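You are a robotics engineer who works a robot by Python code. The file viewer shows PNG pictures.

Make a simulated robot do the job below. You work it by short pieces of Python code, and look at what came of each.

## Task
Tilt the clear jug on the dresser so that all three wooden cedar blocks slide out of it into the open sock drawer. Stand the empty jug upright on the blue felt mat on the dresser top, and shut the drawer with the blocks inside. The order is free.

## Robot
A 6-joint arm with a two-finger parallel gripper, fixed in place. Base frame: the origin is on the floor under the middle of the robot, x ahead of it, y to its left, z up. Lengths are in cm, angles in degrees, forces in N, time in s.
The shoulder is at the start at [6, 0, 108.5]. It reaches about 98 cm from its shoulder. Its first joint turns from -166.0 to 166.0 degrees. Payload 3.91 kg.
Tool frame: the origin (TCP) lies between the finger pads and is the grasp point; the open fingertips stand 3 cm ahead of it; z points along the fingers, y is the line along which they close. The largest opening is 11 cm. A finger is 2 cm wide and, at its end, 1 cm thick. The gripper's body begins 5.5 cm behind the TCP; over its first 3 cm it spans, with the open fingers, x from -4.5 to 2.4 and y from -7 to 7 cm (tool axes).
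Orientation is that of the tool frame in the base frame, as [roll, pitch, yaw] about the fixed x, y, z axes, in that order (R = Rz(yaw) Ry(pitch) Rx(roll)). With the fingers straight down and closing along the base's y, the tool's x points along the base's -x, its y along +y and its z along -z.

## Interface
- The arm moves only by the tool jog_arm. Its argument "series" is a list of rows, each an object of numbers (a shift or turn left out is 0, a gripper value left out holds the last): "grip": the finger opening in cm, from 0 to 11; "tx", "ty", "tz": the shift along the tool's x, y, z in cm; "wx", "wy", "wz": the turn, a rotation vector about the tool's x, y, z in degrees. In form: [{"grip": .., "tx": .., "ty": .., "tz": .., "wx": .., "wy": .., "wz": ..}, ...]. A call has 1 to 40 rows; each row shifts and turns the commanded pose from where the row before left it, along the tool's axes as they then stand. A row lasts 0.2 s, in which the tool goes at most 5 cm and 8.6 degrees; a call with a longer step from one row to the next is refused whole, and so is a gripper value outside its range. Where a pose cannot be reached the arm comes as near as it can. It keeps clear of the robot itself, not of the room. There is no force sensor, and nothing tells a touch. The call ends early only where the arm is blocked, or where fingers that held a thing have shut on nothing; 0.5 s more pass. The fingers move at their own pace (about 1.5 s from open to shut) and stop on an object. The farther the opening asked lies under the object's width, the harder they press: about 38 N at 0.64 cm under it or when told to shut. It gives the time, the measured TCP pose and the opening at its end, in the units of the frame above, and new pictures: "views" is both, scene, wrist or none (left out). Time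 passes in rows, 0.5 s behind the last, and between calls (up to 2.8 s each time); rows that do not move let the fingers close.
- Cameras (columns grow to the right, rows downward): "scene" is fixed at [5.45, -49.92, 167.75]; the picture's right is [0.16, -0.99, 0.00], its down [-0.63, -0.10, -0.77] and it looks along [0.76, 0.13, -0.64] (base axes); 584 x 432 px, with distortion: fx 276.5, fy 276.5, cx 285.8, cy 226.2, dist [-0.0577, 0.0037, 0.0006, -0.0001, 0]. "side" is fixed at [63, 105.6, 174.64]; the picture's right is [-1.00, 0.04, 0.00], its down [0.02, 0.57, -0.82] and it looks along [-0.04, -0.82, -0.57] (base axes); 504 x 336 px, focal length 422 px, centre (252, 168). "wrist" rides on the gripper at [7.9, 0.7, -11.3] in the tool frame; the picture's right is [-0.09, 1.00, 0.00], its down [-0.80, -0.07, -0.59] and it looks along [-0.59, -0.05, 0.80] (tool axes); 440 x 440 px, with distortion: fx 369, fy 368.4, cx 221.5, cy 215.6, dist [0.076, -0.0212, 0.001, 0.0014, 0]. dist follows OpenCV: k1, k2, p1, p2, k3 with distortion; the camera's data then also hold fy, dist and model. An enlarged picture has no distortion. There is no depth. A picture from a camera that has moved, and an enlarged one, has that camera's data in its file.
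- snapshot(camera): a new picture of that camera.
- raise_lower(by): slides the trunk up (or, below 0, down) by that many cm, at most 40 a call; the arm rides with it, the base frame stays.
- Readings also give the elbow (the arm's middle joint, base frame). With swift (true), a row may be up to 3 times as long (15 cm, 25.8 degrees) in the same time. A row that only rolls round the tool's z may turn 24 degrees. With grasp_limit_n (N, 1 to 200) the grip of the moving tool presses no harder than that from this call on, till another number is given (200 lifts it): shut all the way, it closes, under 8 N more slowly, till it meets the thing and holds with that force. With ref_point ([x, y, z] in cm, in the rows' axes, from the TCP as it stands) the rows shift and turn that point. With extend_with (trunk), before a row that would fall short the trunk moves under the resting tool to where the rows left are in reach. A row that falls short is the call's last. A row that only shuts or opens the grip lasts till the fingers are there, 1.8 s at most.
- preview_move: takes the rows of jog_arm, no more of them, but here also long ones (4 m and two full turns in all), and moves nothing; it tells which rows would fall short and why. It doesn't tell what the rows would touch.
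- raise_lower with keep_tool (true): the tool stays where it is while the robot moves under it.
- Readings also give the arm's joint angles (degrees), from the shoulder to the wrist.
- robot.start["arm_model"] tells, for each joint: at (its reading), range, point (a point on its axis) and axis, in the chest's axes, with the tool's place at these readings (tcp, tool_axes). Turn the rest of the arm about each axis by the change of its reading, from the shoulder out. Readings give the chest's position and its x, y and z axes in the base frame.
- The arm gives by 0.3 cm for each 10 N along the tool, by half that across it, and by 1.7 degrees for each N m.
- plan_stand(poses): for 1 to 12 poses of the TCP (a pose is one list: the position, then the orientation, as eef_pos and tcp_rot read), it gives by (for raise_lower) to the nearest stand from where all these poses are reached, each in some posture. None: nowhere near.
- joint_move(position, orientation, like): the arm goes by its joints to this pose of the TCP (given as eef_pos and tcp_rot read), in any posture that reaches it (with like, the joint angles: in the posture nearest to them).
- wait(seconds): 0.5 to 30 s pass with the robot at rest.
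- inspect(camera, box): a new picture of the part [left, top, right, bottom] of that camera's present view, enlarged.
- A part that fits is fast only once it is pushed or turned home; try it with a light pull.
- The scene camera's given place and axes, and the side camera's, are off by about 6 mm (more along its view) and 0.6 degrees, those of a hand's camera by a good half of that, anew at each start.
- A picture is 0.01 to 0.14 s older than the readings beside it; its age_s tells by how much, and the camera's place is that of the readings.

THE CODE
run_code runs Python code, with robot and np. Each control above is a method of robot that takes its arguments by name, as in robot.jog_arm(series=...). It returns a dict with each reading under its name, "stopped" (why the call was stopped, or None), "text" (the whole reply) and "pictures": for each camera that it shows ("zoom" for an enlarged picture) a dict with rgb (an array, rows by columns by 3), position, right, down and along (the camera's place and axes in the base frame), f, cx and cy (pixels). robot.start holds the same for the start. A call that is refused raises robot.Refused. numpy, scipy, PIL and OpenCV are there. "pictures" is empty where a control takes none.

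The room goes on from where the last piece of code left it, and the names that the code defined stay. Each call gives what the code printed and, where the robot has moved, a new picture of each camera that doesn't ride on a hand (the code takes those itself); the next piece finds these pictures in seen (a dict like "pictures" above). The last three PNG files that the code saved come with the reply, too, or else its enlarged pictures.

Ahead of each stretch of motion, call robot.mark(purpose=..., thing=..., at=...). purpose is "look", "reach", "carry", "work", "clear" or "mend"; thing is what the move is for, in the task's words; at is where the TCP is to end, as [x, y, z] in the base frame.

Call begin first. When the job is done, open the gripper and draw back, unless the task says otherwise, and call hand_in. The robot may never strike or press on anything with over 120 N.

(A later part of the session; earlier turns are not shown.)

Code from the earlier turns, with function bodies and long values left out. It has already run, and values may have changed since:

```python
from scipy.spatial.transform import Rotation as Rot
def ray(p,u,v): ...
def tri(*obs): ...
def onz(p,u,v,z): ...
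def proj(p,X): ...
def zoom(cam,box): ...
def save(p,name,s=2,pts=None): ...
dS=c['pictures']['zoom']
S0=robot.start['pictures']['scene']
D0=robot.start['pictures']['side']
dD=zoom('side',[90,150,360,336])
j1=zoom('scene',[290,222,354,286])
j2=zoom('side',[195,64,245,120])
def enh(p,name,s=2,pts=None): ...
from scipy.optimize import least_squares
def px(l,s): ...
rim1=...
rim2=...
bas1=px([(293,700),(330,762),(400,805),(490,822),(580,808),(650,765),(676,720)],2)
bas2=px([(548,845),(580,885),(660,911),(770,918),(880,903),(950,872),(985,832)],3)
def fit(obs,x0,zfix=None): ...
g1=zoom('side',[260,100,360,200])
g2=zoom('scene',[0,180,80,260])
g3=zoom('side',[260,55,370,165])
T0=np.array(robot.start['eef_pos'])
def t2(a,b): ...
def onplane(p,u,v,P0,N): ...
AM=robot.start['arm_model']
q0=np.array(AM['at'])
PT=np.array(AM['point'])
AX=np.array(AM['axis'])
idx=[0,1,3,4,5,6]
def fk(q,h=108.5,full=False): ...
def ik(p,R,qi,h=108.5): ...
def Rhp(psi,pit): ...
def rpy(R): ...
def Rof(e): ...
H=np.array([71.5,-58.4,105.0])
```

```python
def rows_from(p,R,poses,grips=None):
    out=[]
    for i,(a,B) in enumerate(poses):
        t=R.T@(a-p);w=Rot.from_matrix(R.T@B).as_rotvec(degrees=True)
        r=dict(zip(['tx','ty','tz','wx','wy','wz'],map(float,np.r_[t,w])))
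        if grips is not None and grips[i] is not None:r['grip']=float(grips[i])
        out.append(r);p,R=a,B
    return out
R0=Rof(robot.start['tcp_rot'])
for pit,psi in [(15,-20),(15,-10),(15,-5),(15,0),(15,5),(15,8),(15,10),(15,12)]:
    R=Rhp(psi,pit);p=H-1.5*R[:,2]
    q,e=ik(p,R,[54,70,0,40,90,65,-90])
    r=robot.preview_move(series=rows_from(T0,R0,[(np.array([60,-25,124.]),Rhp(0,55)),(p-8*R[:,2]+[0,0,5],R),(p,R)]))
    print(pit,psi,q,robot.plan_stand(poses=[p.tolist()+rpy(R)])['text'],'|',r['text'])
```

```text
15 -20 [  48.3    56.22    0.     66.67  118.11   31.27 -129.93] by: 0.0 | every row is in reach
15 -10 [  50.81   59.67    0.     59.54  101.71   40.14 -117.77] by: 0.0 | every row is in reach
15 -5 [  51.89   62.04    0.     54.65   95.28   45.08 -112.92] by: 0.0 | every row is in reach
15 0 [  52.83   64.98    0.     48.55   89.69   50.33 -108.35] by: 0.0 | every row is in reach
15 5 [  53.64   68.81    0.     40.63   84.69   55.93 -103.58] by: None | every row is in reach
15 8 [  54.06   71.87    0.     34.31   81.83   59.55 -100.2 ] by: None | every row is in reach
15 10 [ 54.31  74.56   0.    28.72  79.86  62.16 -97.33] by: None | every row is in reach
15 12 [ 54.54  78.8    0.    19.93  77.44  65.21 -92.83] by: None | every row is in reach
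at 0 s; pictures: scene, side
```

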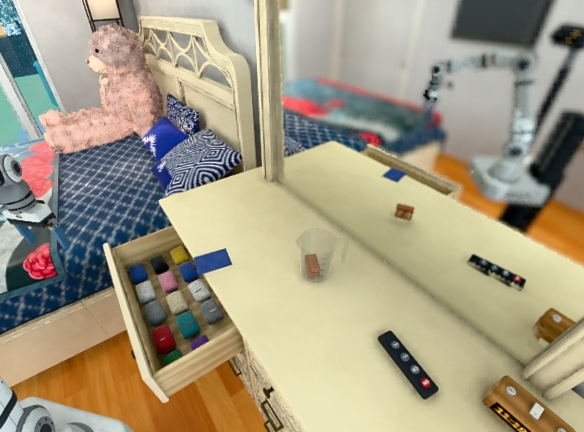

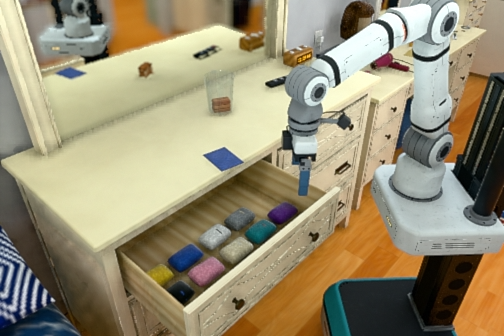

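```python
from scipy.interpolate import CubicSpline, PchipInterpolator, BSpline
def sample(f,v=4.0,w=7.0,ramp=.25,nmin=3):
    s=np.linspace(0,1,401);ps=[f(x) for x in s]
    d=[max(np.linalg.norm(b[0]-a[0])/v,np.degrees(Rot.from_matrix(a[1].T@b[1]).magnitude())/w)+1e-9 for a,b in zip(ps,ps[1:])]
    c=np.r_[0,np.cumsum(d)];n=max(nmin,int(np.ceil(c[-1]/(1-ramp))))
    tt=np.linspace(0,1,1001);vel=np.minimum(1,np.minimum(tt,1-tt)/ramp);pos=np.cumsum(vel);pos/=pos[-1]
    return [f(np.interp(np.interp((i+1)/n,tt,pos)*c[-1],c,s)) for i in range(n)]
def bsp(W,k=2):
    W=np.array(W,float);k=min(k,len(W)-1)
    return BSpline(np.r_[[0]*k,np.linspace(0,1,len(W)-k+1),[1]*k],W,k)
def hp_path(W,k=2):
    b=bsp(W,k)
    return lambda s:(b(s)[:3],Rhp(*b(s)[3:5]))
def joints(poses,q,h=108.5,show=True):
    for p,R in poses:
        q,e=ik(p,R,q,h)
        if show:print(p,q,round(e,2),'wrist',fk(q,h,True)[2][5])
    return q
Hg=np.array([71.5,-58.4,104.6]);Rg=Rhp(10,16)
pre=Hg-9.5*Rg[:,2];print(pre)
path=sample(hp_path([[*T0,0,90],[53,-5,119,0,72],[54,-40,115,5,40],[*(pre-6*Rg[:,2]+[0,0,1]),10,18],[*pre,10,16]],3),v=4.5)
joints(path,np.array(robot.start['joint angles']))
gr=list(np.linspace(11,3,len(path)-5))+[3]*5
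rows=rows_from(T0,R0,path,gr)
print(len(rows),robot.preview_move(series=rows)['text'])
```

```text
[ 62.51 -59.99 107.22]
[ 48.21  25.06 118.13] [-30.73  13.07   0.    95.19  -0.1   71.58  30.77] 0.0 wrist [ 48.15  25.06 138.63]
[ 48.37  24.07 118.16] [-29.76  12.3    0.    96.19  -0.41  70.84  29.89] 0.0 wrist [ 48.1   24.07 138.65]
[ 48.63  22.43 118.2 ] [-28.1   11.06   0.    97.78  -0.89  69.61  28.4 ] 0.0 wrist [ 48.    22.43 138.69]
[ 48.98  20.13 118.25] [-25.69   9.42   0.    99.87  -1.48  67.87  26.19] 0.0 wrist [ 47.85  20.13 138.72]
[ 49.41  17.18 118.29] [-22.42   7.47   0.   102.33  -2.09  65.59  23.14] 0.0 wrist [ 47.63  17.17 138.72]
[ 49.92  13.56 118.33] [-18.16   5.35   0.   105.02  -2.54  62.7   19.06] 0.0 wrist [ 47.32  13.55 138.66]
[ 50.49   9.31 118.33] [-12.8    3.28   0.   107.72  -2.54  59.17  13.66] 0.0 wrist [ 46.9    9.29 138.51]
[ 51.05   4.88 118.28] [ -6.84   1.64   0.   110.03  -1.76  55.32   7.25] 0.0 wrist [ 46.41   4.84 138.25]
[ 51.57   0.44 118.18] [ -0.55   0.61   0.   111.81   0.04  51.35  -0.13] 0.0 wrist [ 45.84   0.37 137.87]
[ 52.04  -4.   118.03] [  5.98   0.25   0.   113.04   3.13  47.41  -8.63] 0.0 wrist [ 45.21  -4.12 137.35]
[ 52.47  -8.44 117.81] [ 12.6    0.6    0.   113.7    7.76  43.7  -18.44] 0.0 wrist [ 44.51  -8.62 136.7 ]
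[ 52.86 -12.88 117.52] [ 19.19   1.7    0.   113.78  14.1   40.51 -29.66] 0.0 wrist [ 43.76 -13.16 135.89]
[ 53.21 -17.32 117.16] [ 25.59   3.56   0.   113.23  22.14  38.21 -42.2 ] 0.0 wrist [ 42.96 -17.71 134.91]
[ 53.53 -21.76 116.73] [ 31.67   6.16   0.   112.01  31.41  37.11 -55.55] 0.0 wrist [ 42.12 -22.3  133.75]
[ 53.81 -26.19 116.21] [ 37.33   9.47   0.   110.05  41.07  37.43 -68.82] 0.0 wrist [ 41.26 -26.92 132.41]
[ 54.08 -30.61 115.62] [ 42.49  13.44   0.   107.3   50.11  39.14 -80.95] 0.0 wrist [ 40.43 -31.56 130.88]
[ 54.36 -35.02 114.96] [ 47.11  18.03   0.   103.64  57.8   42.02 -91.15] 0.0 wrist [ 39.64 -36.24 129.18]
[ 54.67 -39.42 114.23] [ 51.14  23.18   0.    98.96  63.87  45.75 -99.04] 0.0 wrist [ 38.96 -40.94 127.31]
[ 55.05 -43.8  113.43] [  54.58   28.88    0.     93.15   68.52   50.   -104.68] 0.0 wrist [ 38.44 -45.65 125.3 ]
[ 55.57 -48.15 112.55] [  57.43   35.18    0.     86.02   72.1    54.51 -108.3 ] 0.0 wrist [ 38.14 -50.36 123.1 ]
[ 56.31 -52.24 111.56] [  59.57   41.9     0.     77.71   74.9    58.85 -110.  ] 0.0 wrist [ 38.17 -54.82 120.77]
[ 57.26 -55.59 110.56] [  60.84   48.34    0.     69.12   77.02   62.35 -110.08] 0.0 wrist [ 38.62 -58.49 118.56]
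[ 58.5  -58.08 109.53] [  61.31   54.29    0.     60.79   78.7    64.8  -109.13] 0.0 wrist [ 39.49 -61.23 116.53]
[ 59.97 -59.55 108.56] [  61.06   59.18    0.     53.79   79.98   66.02 -107.81] 0.0 wrist [ 40.73 -62.87 114.81]
[ 61.34 -60.03 107.79] [  60.41   62.22    0.     49.48   80.82   66.13 -106.87] 0.0 wrist [ 41.99 -63.42 113.64]
[ 62.22 -60.03 107.36] [  59.85   63.59    0.     47.65   81.25   65.86 -106.48] 0.0 wrist [ 42.82 -63.45 113.04]
[ 62.51 -59.99 107.22] [  59.65   63.95    0.     47.19   81.39   65.72 -106.39] 0.0 wrist [ 43.1  -63.41 112.87]
27 every row is in reach
at 0 s; pictures: scene, side
```

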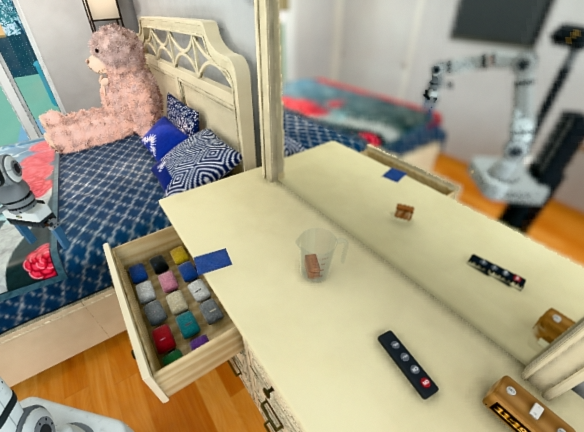

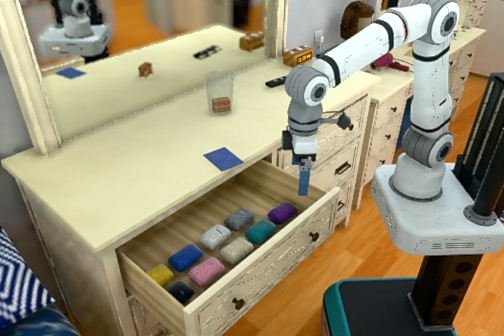

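```python
cmd=[T0.copy(),R0.copy()]
def go(path,grips=None,**k):
    global last
    rows=rows_from(cmd[0],cmd[1],path,grips)
    last=robot.jog_arm(series=rows,**k)
    print(last['text'],last['stopped'])
    cmd[0],cmd[1]=path[-1][0].copy(),path[-1][1].copy()
    print('err',np.array(last['eef_pos'])-cmd[0],Rot.from_matrix(Rof(last['tcp_rot'])@cmd[1].T).as_rotvec(degrees=True))
    return last
robot.mark(purpose='reach',thing='clear jug',at=pre.tolist())
r=go(path,gr,views='wrist')
W1=r['pictures']['wrist']
def circ(c,r,z,n=48):return [[c[0]+r*np.cos(a),c[1]+r*np.sin(a),z] for a in np.linspace(0,2*np.pi,n,endpoint=False)]
model=np.array(circ([68.9,-49.6],5.95,110.5)+circ([68.9,-49.6],5,95.9)+[[71.5,-58.4,z] for z in range(99,110)])
save(W1,'W1.png',2,model);enh(W1,'W1e.png',2)
z1=zoom('scene',[280,210,390,310]);save(z1,'z1.png',2)
```

```text
t: 5.8
eef_pos: [62.52, -60.26, 107.21]
tcp_rot: [179.3, 74.0, -170.5]
opening: 2.99
joint angles: [59.8, 64.7, 0.0, 45.6, 81.0, 66.1, -105.4]
elbow: [24.96, -32.74, 122.21]
joints allow a turn about the tool's z of: [270.0, -60.0]
trunk travel left (down, up): [-51.0, 10.0]
chest position: [0.04, 0.02, 108.5]
chest axes: [[1.0, 0.0003, -0.0001], [-0.0003, 1.0, 0.0], [0.0001, 0.0, 1.0]] None
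err [ 0.01 -0.27 -0.01] [0.19 0.03 0.17]
at 6 s; pictures: scene, side, W1.png, W1e.png, z1.png
```

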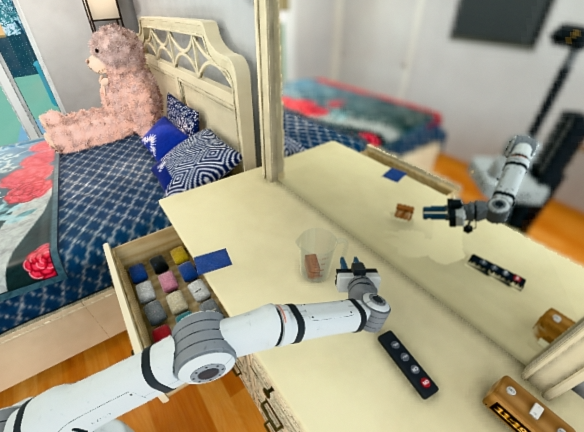

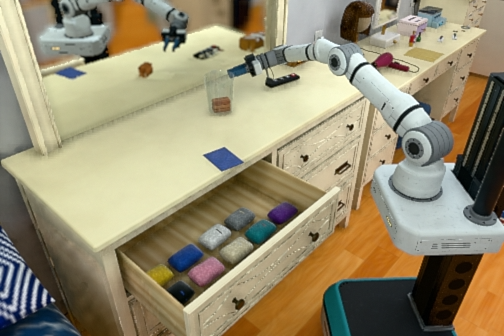

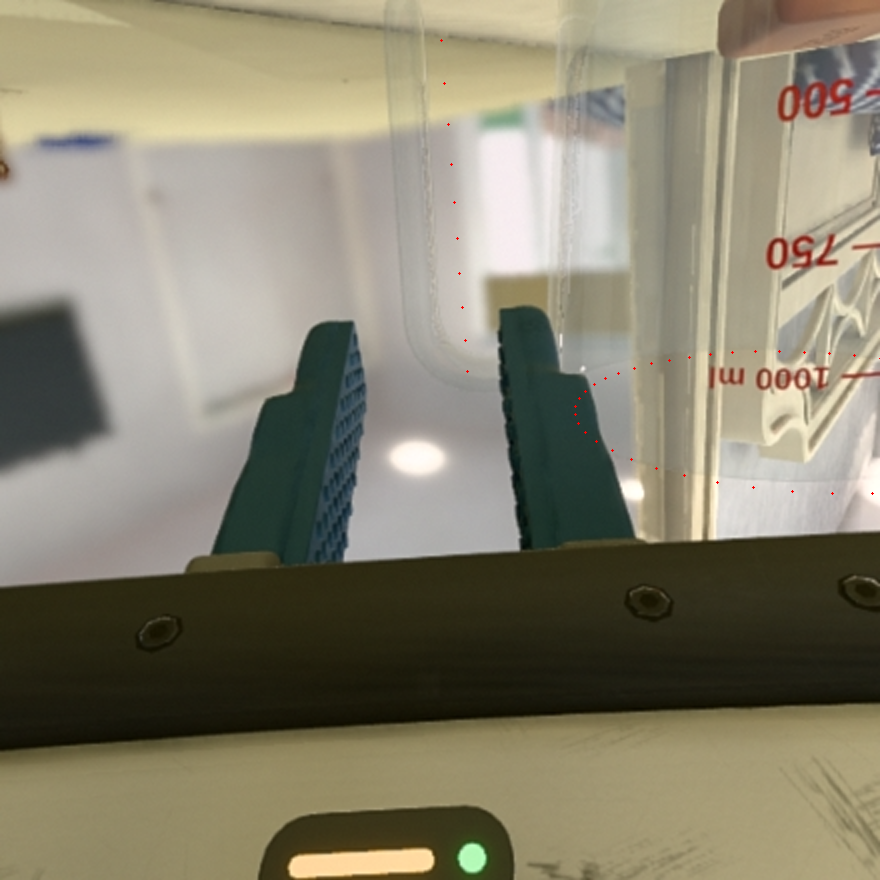

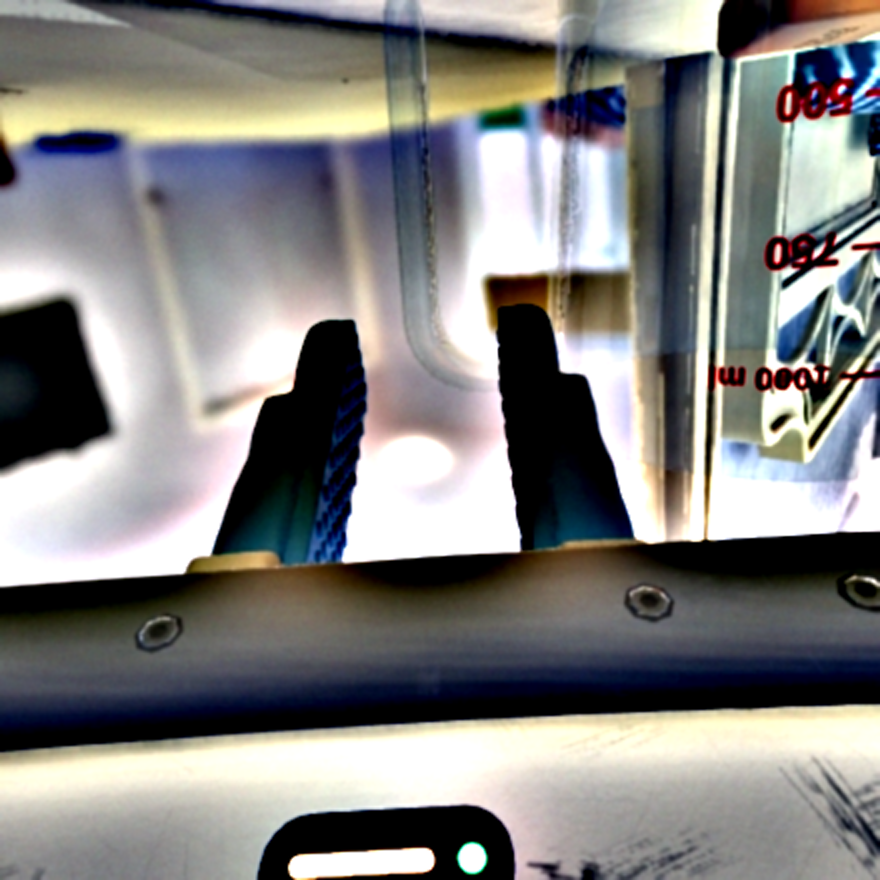

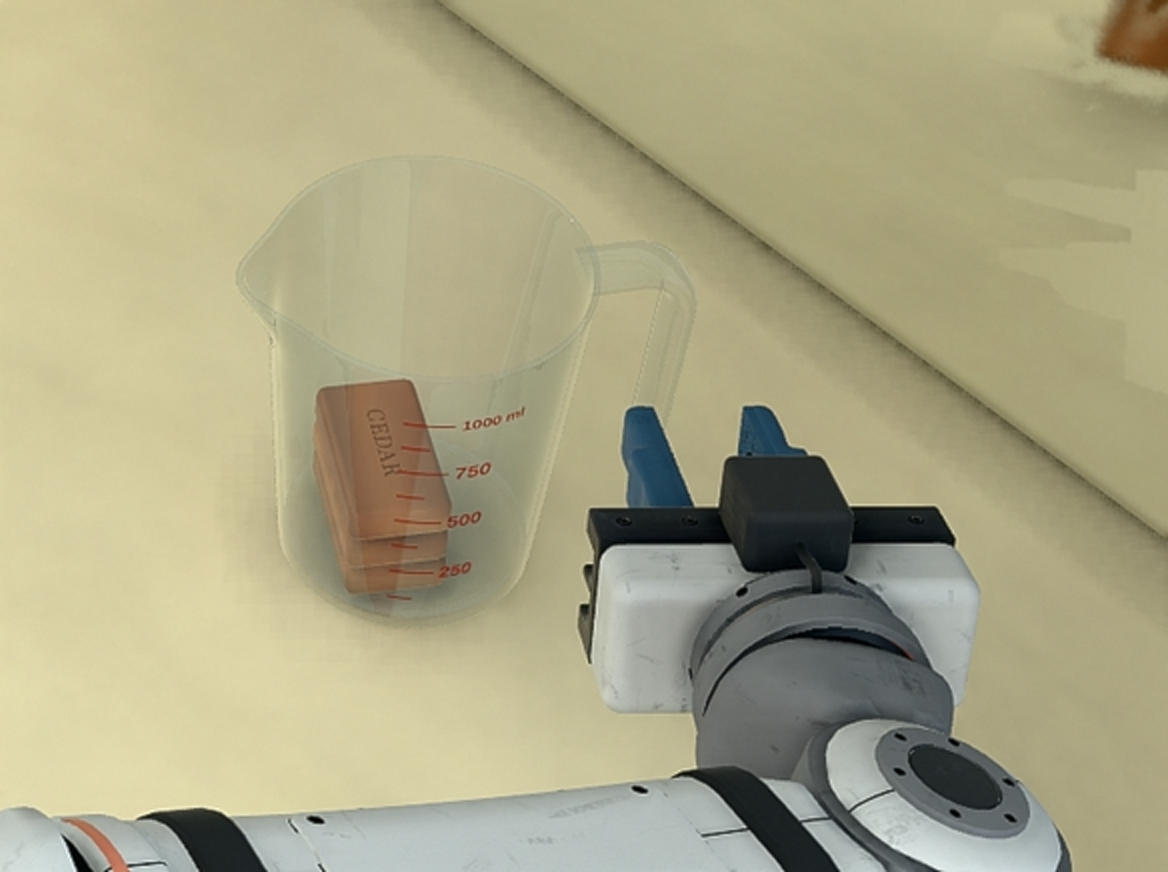

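```python
def pose(r=None):
    r=r or last;return np.array(r['eef_pos']),Rof(r['tcp_rot'])
def gpts(g):
    p,R=pose()
    L=[[x,s*y,3] for x in(-1,1) for s in(-1,1) for y in(g/2,g/2+1)]+[[x,y,-5.5] for x in(-2.2,2.2) for y in(-5.6,5.6)]
    return p+np.array(L)@R.T
z1=zoom('scene',[305,222,385,286]);z2=zoom('side',[195,50,275,115])
save(z1,'z1.png',2,gpts(3));save(z2,'z2.png',3,gpts(3))
w=zoom('wrist',[120,0,360,240]);save(w,'w.png',2,gpts(3))
print(proj(z1,gpts(3))*2,proj(z2,gpts(3))*3,proj(w,gpts(3))*2)
```

```text
[[ 722.07  483.24]
 [ 766.83  482.92]
 [ 587.71  484.18]
 [ 542.9   484.49]
 [ 713.03  560.56]
 [ 757.37  560.24]
 [ 579.96  561.52]
 [ 535.58  561.85]
 [1035.57  644.76]
 [ 478.71  648.95]
 [1006.55  827.21]
 [ 462.55  831.64]] [[ 643.85  357.57]
 [ 637.43  343.75]
 [ 663.45  399.78]
 [ 670.11  414.12]
 [ 666.38  423.71]
 [ 659.91  409.69]
 [ 686.17  466.55]
 [ 692.89  481.1 ]
 [ 897.87  154.96]
 [ 986.29  305.37]
 [ 942.63  300.06]
 [1032.06  455.8 ]] [[ 266.11  689.46]
 [ 185.25  695.54]
 [ 511.84  671.01]
 [ 594.83  664.77]
 [ 242.26  541.16]
 [ 155.33  548.21]
 [ 506.74  519.72]
 [ 596.14  512.47]
 [-296.81 1435.04]
 [1157.88 1367.42]
 [-575.64 1054.66]
 [1357.47  933.49]]
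at 6 s; pictures: z1.png, z2.png, w.png
```

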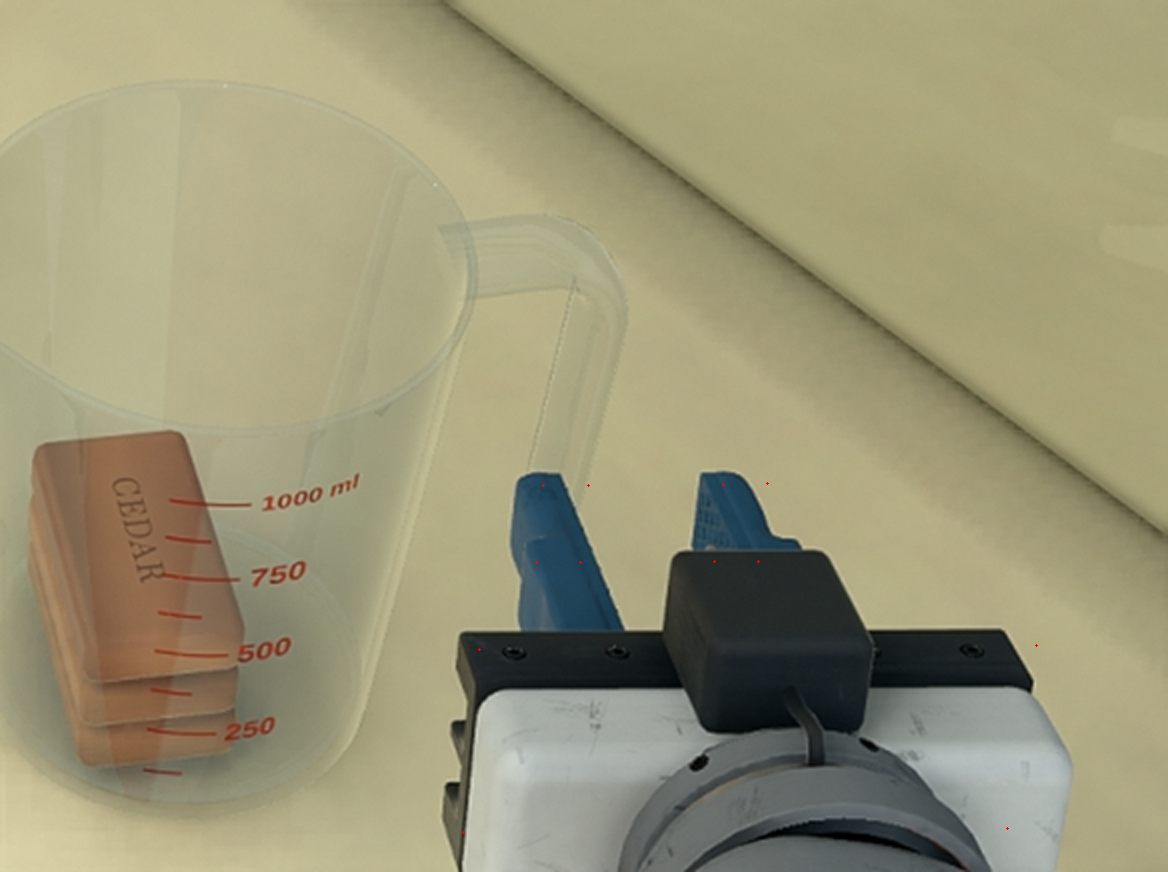

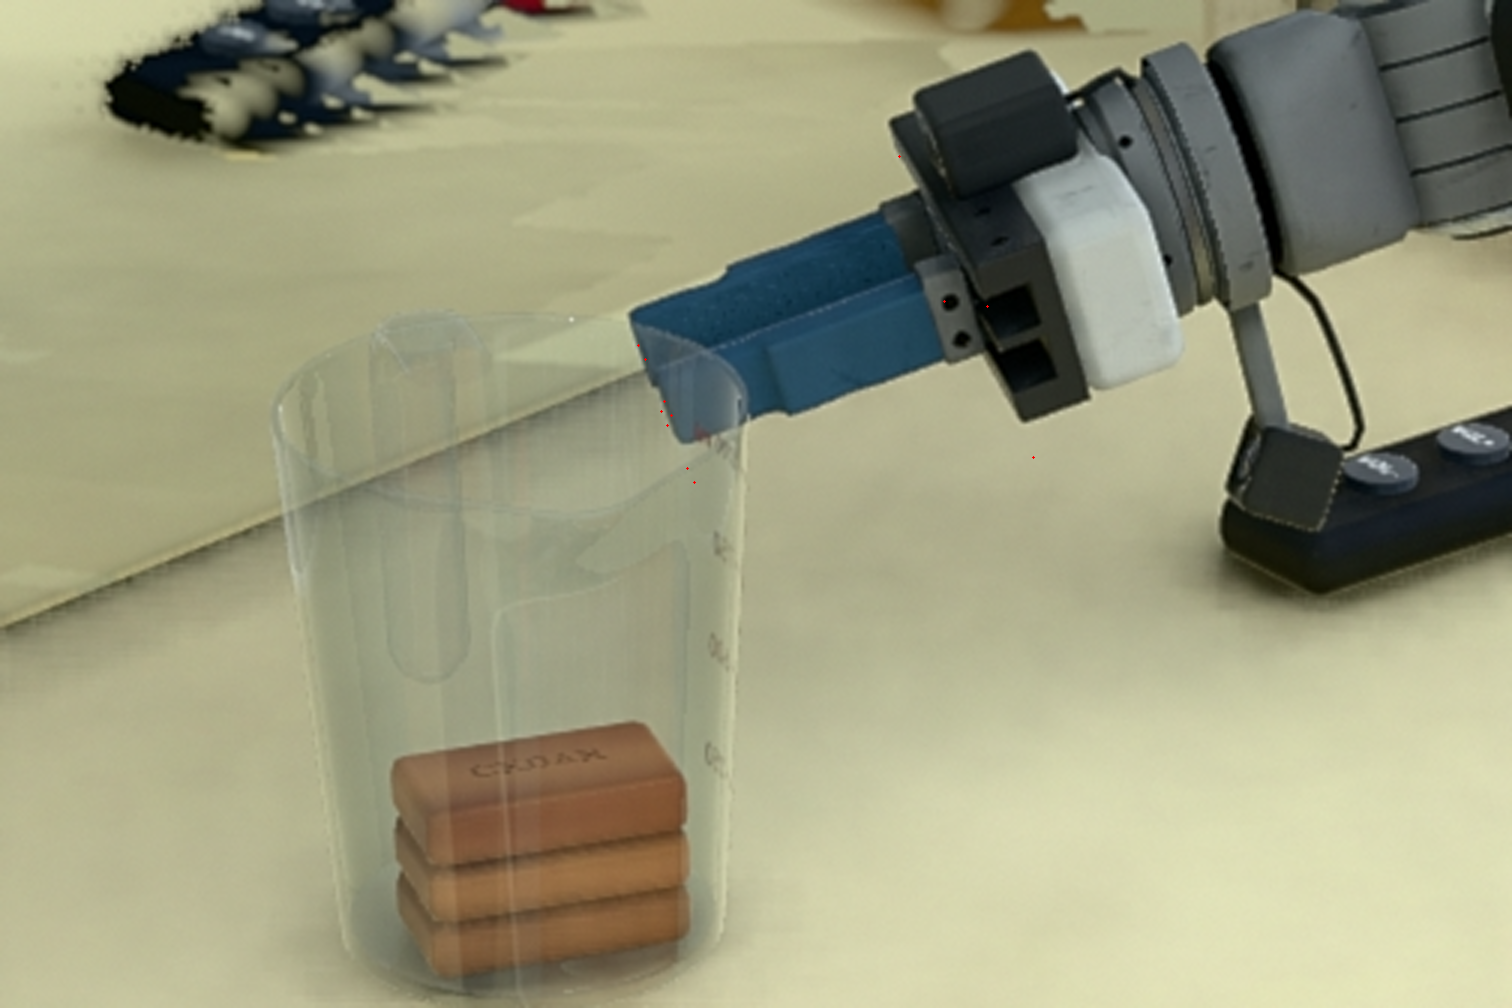

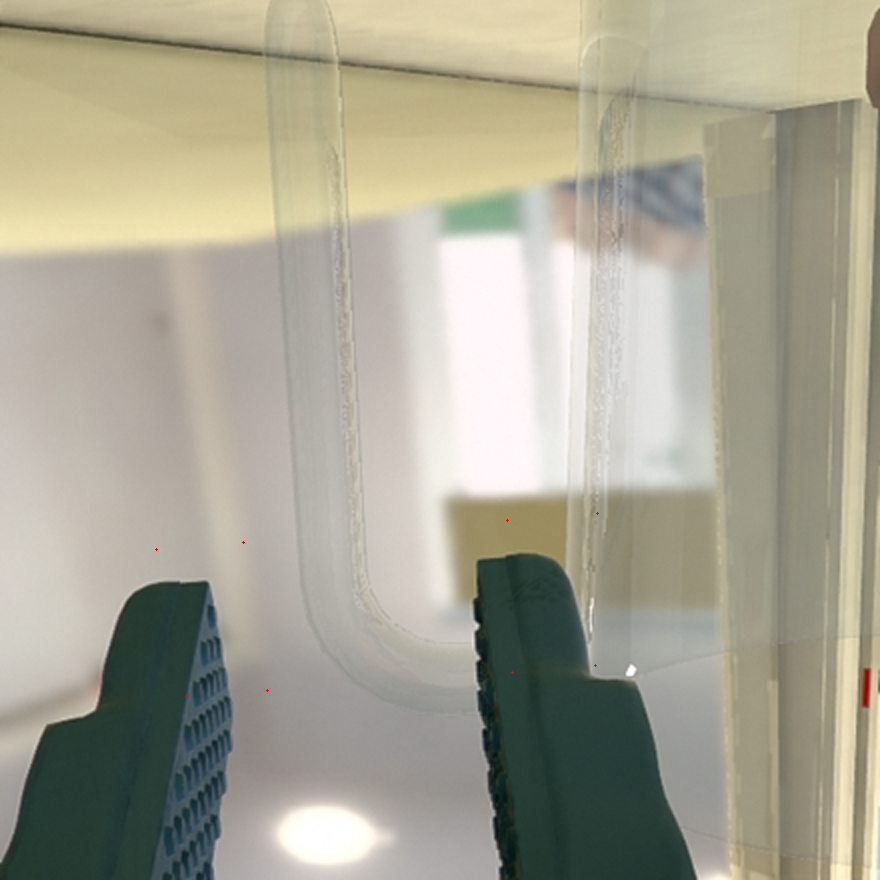

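```python
off={'scene':np.array([-12,-6.5])/z1['f'],'side':np.array([-2.3,-11.7])/z2['f'],'wrist':np.array([-16.5,20])/w['f']}
def cor(p,c):return dict(p,cx=p['cx']+off[c][0]*p['f'],cy=p['cy']+off[c][1]*p['f'])
J1,J2=cor(j1,'scene'),cor(j2,'side')
print('hend',tri((J1,860/2,556/2),(J2,648/3,533/3)))
print('hcorner',tri((J1,915/2,250/2),(J2,635/3,113/3)))
print('spout',tri((J1,220/2,270/2),(J2,830/3,349/3)))
for z in (109.5,110,110.5):print(z,fit([(J1,rim1)],[69,-49,5.5],z),fit([(J2,rim2)],[69,-49,5.5],z))
for z in (95,95.5,96):print(z,fit([(J1,bas1)],[69,-49,5.5],z),fit([(J2,bas2)],[69,-49,5.5],z))
wt=dict(w,position=w['position']-15.5*(off['wrist'][0]*w['right']+off['wrist'][1]*w['down']))
t17=np.array([np.cos(np.radians(16)),np.sin(np.radians(16)),0])
for nm,c in (('rot',cor(w,'wrist')),('trans',wt)):
    for q in [(265,60),(341,60),(285,350),(355,350),(300,560),(367,560),(578,200),(572,350),(440,643),(440,712)]:
        print(nm,q,onplane(c,q[0]/2,q[1]/2,[71.4,-59,104],t17))
```

```text
hend (array([ 71.74, -59.05,  98.07]), [0.10466938843970007, 0.10466938843968791])
hcorner (array([ 71.54, -58.88, 108.56]), [0.04164730826694066, 0.04164730826690924])
spout (array([ 66.97, -43.21, 109.65]), [0.03550571914325155, 0.035505719143253775])
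109.5 (array([ 69.1 , -50.06,   5.91]), np.float64(0.07976299159783462)) (array([ 69.1 , -50.55,   6.07]), np.float64(0.2238063294757433))
110 (array([ 68.55, -50.06,   5.86]), np.float64(0.07907833065067127)) (array([ 69.05, -49.35,   6.03]), np.float64(0.2220886804462916))
110.5 (array([ 68.01, -50.06,   5.81]), np.float64(0.07839366837338879)) (array([ 69.  , -48.15,   5.98]), np.float64(0.22037066217612278))
95 (array([ 69.2 , -49.97,   5.01]), np.float64(0.06396942879472878)) (array([ 69.06, -50.73,   5.14]), np.float64(0.11536388787586827))
95.5 (array([ 68.77, -49.97,   4.97]), np.float64(0.0635297628254623)) (array([ 69.02, -49.75,   5.11]), np.float64(0.11463960389750394))
96 (array([ 68.33, -49.97,   4.94]), np.float64(0.0630901018509551)) (array([ 68.98, -48.77,   5.07]), np.float64(0.1139153205891219))
rot (265, 60) [ 71.5  -59.35  99.27]
rot (341, 60) [ 71.2  -58.31  99.38]
rot (285, 350) [ 71.53 -59.46 103.14]
rot (355, 350) [ 71.24 -58.44 103.24]
rot (300, 560) [ 71.56 -59.54 106.31]
rot (367, 560) [ 71.26 -58.51 106.39]
rot (578, 200) [ 70.31 -55.21 101.5 ]
rot (572, 350) [ 70.35 -55.35 103.51]
rot (440, 643) [ 70.97 -57.48 107.79]
rot (440, 712) [ 70.99 -57.55 108.94]
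trans (265, 60) [ 71.53 -59.45  99.36]
trans (341, 60) [ 71.23 -58.41  99.47]
trans (285, 350) [ 71.57 -59.6  103.28]
trans (355, 350) [ 71.28 -58.57 103.37]
trans (300, 560) [ 71.6  -59.71 106.49]
trans (367, 560) [ 71.31 -58.67 106.56]
trans (578, 200) [ 70.34 -55.3  101.59]
trans (572, 350) [ 70.38 -55.46 103.63]
trans (440, 643) [ 71.01 -57.65 107.98]
trans (440, 712) [ 71.04 -57.73 109.15]
at 6 s; pictures: none, as the robot has not moved
```

```python
from scipy.spatial.transform import Slerp
def line(p0,R0,p1,R1):
    sl=Slerp([0,1],Rot.from_matrix([R0,R1]))
    return lambda s:(p0+(p1-p0)*s,sl(np.clip(s,0,1)).as_matrix())
cmd[0],cmd[1]=pose()
Hg=np.array([71.6,-59.02,104.1]);Rg=Rhp(9,15);G=Hg-1.6*Rg[:,2]
path=sample(line(cmd[0].copy(),cmd[1].copy(),G,Rg),v=1.4)
joints(path,np.array(last['joint angles']))
pv=robot.preview_move(series=rows_from(cmd[0],cmd[1],path))['text'];print(pv)
if 'every row' in pv:
    robot.mark(purpose='reach',thing='clear jug',at=G.tolist())
    r=go(path,views='wrist')
    save(r['pictures']['wrist'],'w.png',2)
    z1=zoom('scene',[290,215,385,290]);z2=zoom('side',[190,55,275,120]);save(z1,'z1.png',2);save(z2,'z2.png',2)
```

```text
[ 62.84 -60.22 107.1 ] [  59.54   65.05    0.     45.14   80.99   65.94 -105.21] 0.0 wrist [ 43.44 -63.7  112.73]
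[ 63.78 -60.09 106.76] [  58.86   66.11    0.     43.57   81.13   65.27 -104.6 ] 0.0 wrist [ 44.36 -63.52 112.35]
[ 65.04 -59.93 106.31] [  57.96   67.64    0.     41.24   81.22   64.4  -103.65] 0.0 wrist [ 45.59 -63.29 111.84]
[ 66.3  -59.76 105.86] [  57.07   69.31    0.     38.58   81.2    63.57 -102.51] 0.0 wrist [ 46.82 -63.06 111.34]
[ 67.56 -59.59 105.41] [  56.19   71.19    0.     35.49   81.01   62.76 -101.1 ] 0.0 wrist [ 48.06 -62.82 110.83]
[ 68.82 -59.43 104.96] [ 55.32  73.37   0.    31.77  80.61  62.02 -99.32] 0.0 wrist [ 49.29 -62.59 110.32]
[ 69.76 -59.3  104.63] [ 54.68  75.31   0.    28.34  80.09  61.53 -97.59] 0.0 wrist [ 50.21 -62.42 109.95]
[ 70.07 -59.26 104.51] [ 54.46  76.04   0.    27.02  79.86  61.39 -96.91] 0.0 wrist [ 50.52 -62.36 109.82]
every row is in reach
t: 7.9
eef_pos: [70.2, -59.18, 104.36]
tcp_rot: [-178.7, 75.2, -169.9]
opening: 2.99
joint angles: [54.4, 75.6, 0.0, 28.0, 80.4, 60.9, -97.9]
elbow: [28.84, -32.53, 114.8]
joints allow a turn about the tool's z of: [270.0, -70.0]
trunk travel left (down, up): [-51.0, 10.0]
chest position: [0.03, 0.02, 108.5]
chest axes: [[1.0, 0.0003, 0.0], [-0.0003, 1.0, 0.0], [0.0, 0.0, 1.0]] None
err [ 0.13  0.08 -0.15] [-0.3  -0.25 -0.16]
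at 8 s; pictures: scene, side, w.png, z1.png, z2.png
```

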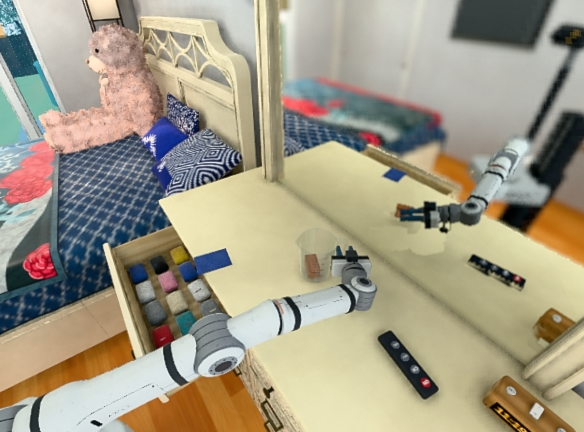

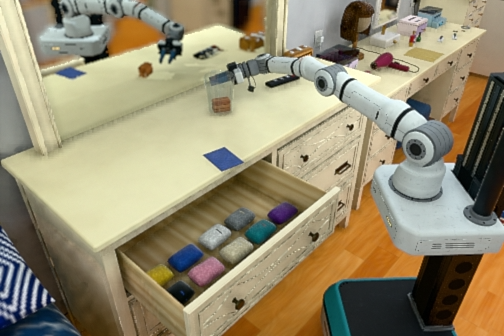

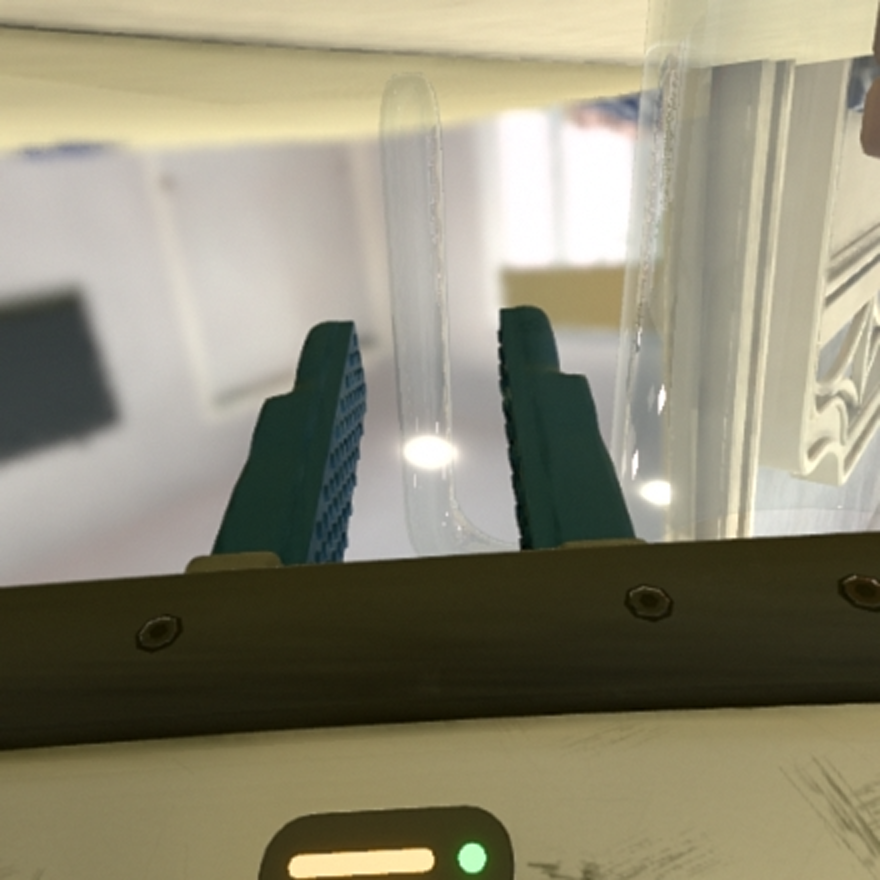

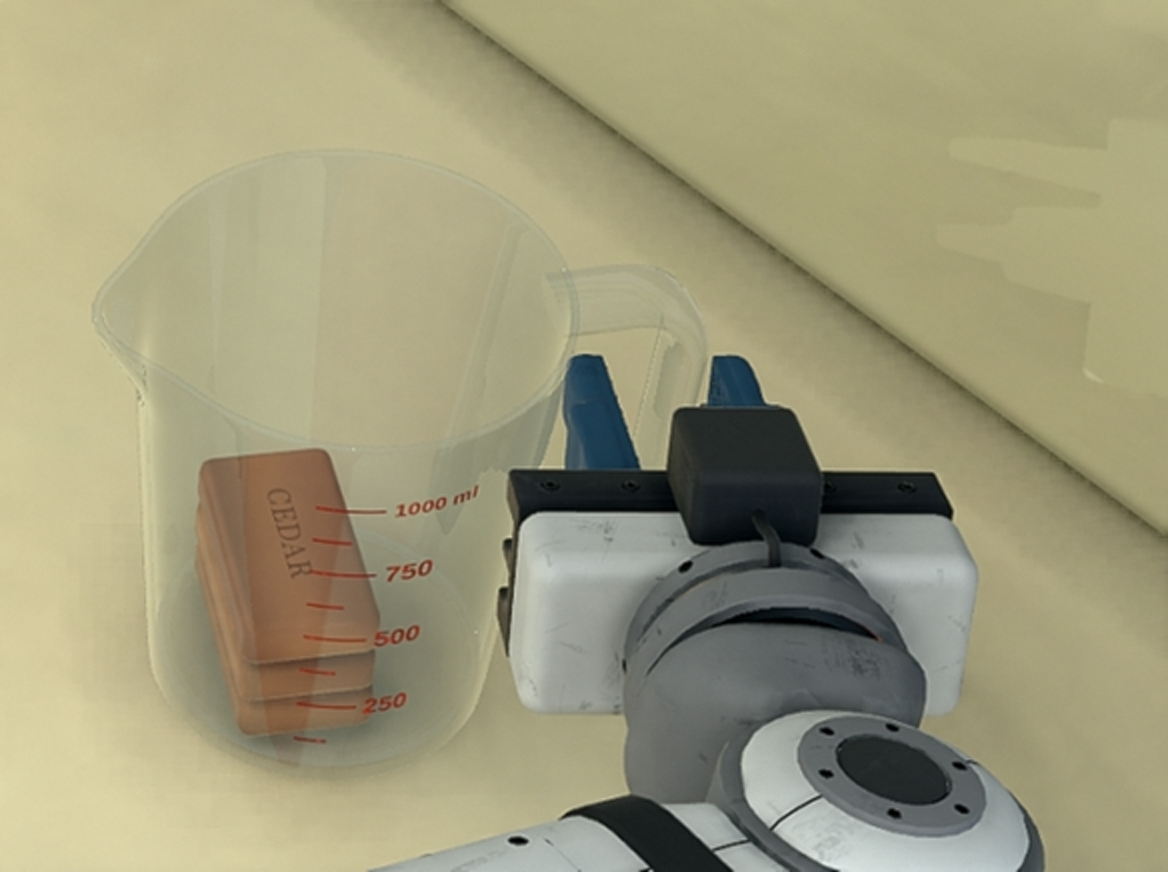

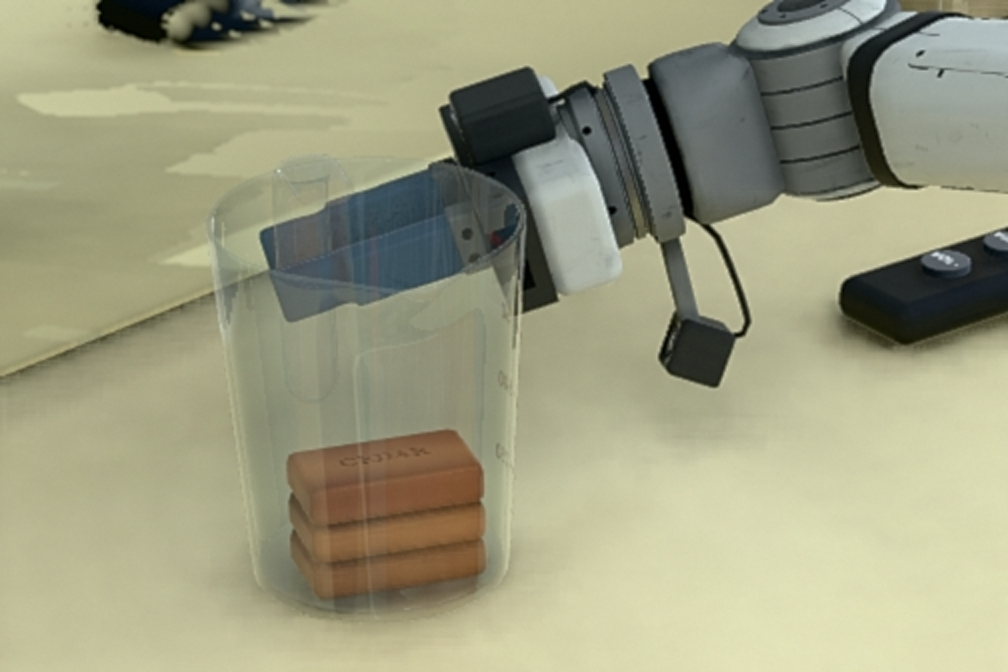

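```python
robot.mark(purpose='reach',thing='clear jug',at=G.tolist())
last=robot.jog_arm(series=[{'grip':0}],views='wrist');print(last['text'])
save(last['pictures']['wrist'],'w.png',2)
z1=zoom('scene',[290,215,385,290]);z2=zoom('side',[190,55,275,120]);save(z1,'z1.png',2);save(z2,'z2.png',2)
```

```text
t: 8.7
eef_pos: [70.01, -59.2, 104.64]
tcp_rot: [178.1, 75.4, -172.9]
opening: 0.93
joint angles: [54.5, 75.7, 0.0, 27.7, 80.5, 61.4, -97.1]
elbow: [28.84, -32.53, 114.8]
joints allow a turn about the tool's z of: [270.0, -70.0]
trunk travel left (down, up): [-51.0, 10.0]
chest position: [0.0, 0.01, 108.51]
chest axes: [[1.0, 0.0003, 0.0003], [-0.0003, 1.0, 0.0001], [-0.0003, -0.0001, 1.0]]
at 9 s; pictures: scene, side, w.png, z1.png, z2.png
```

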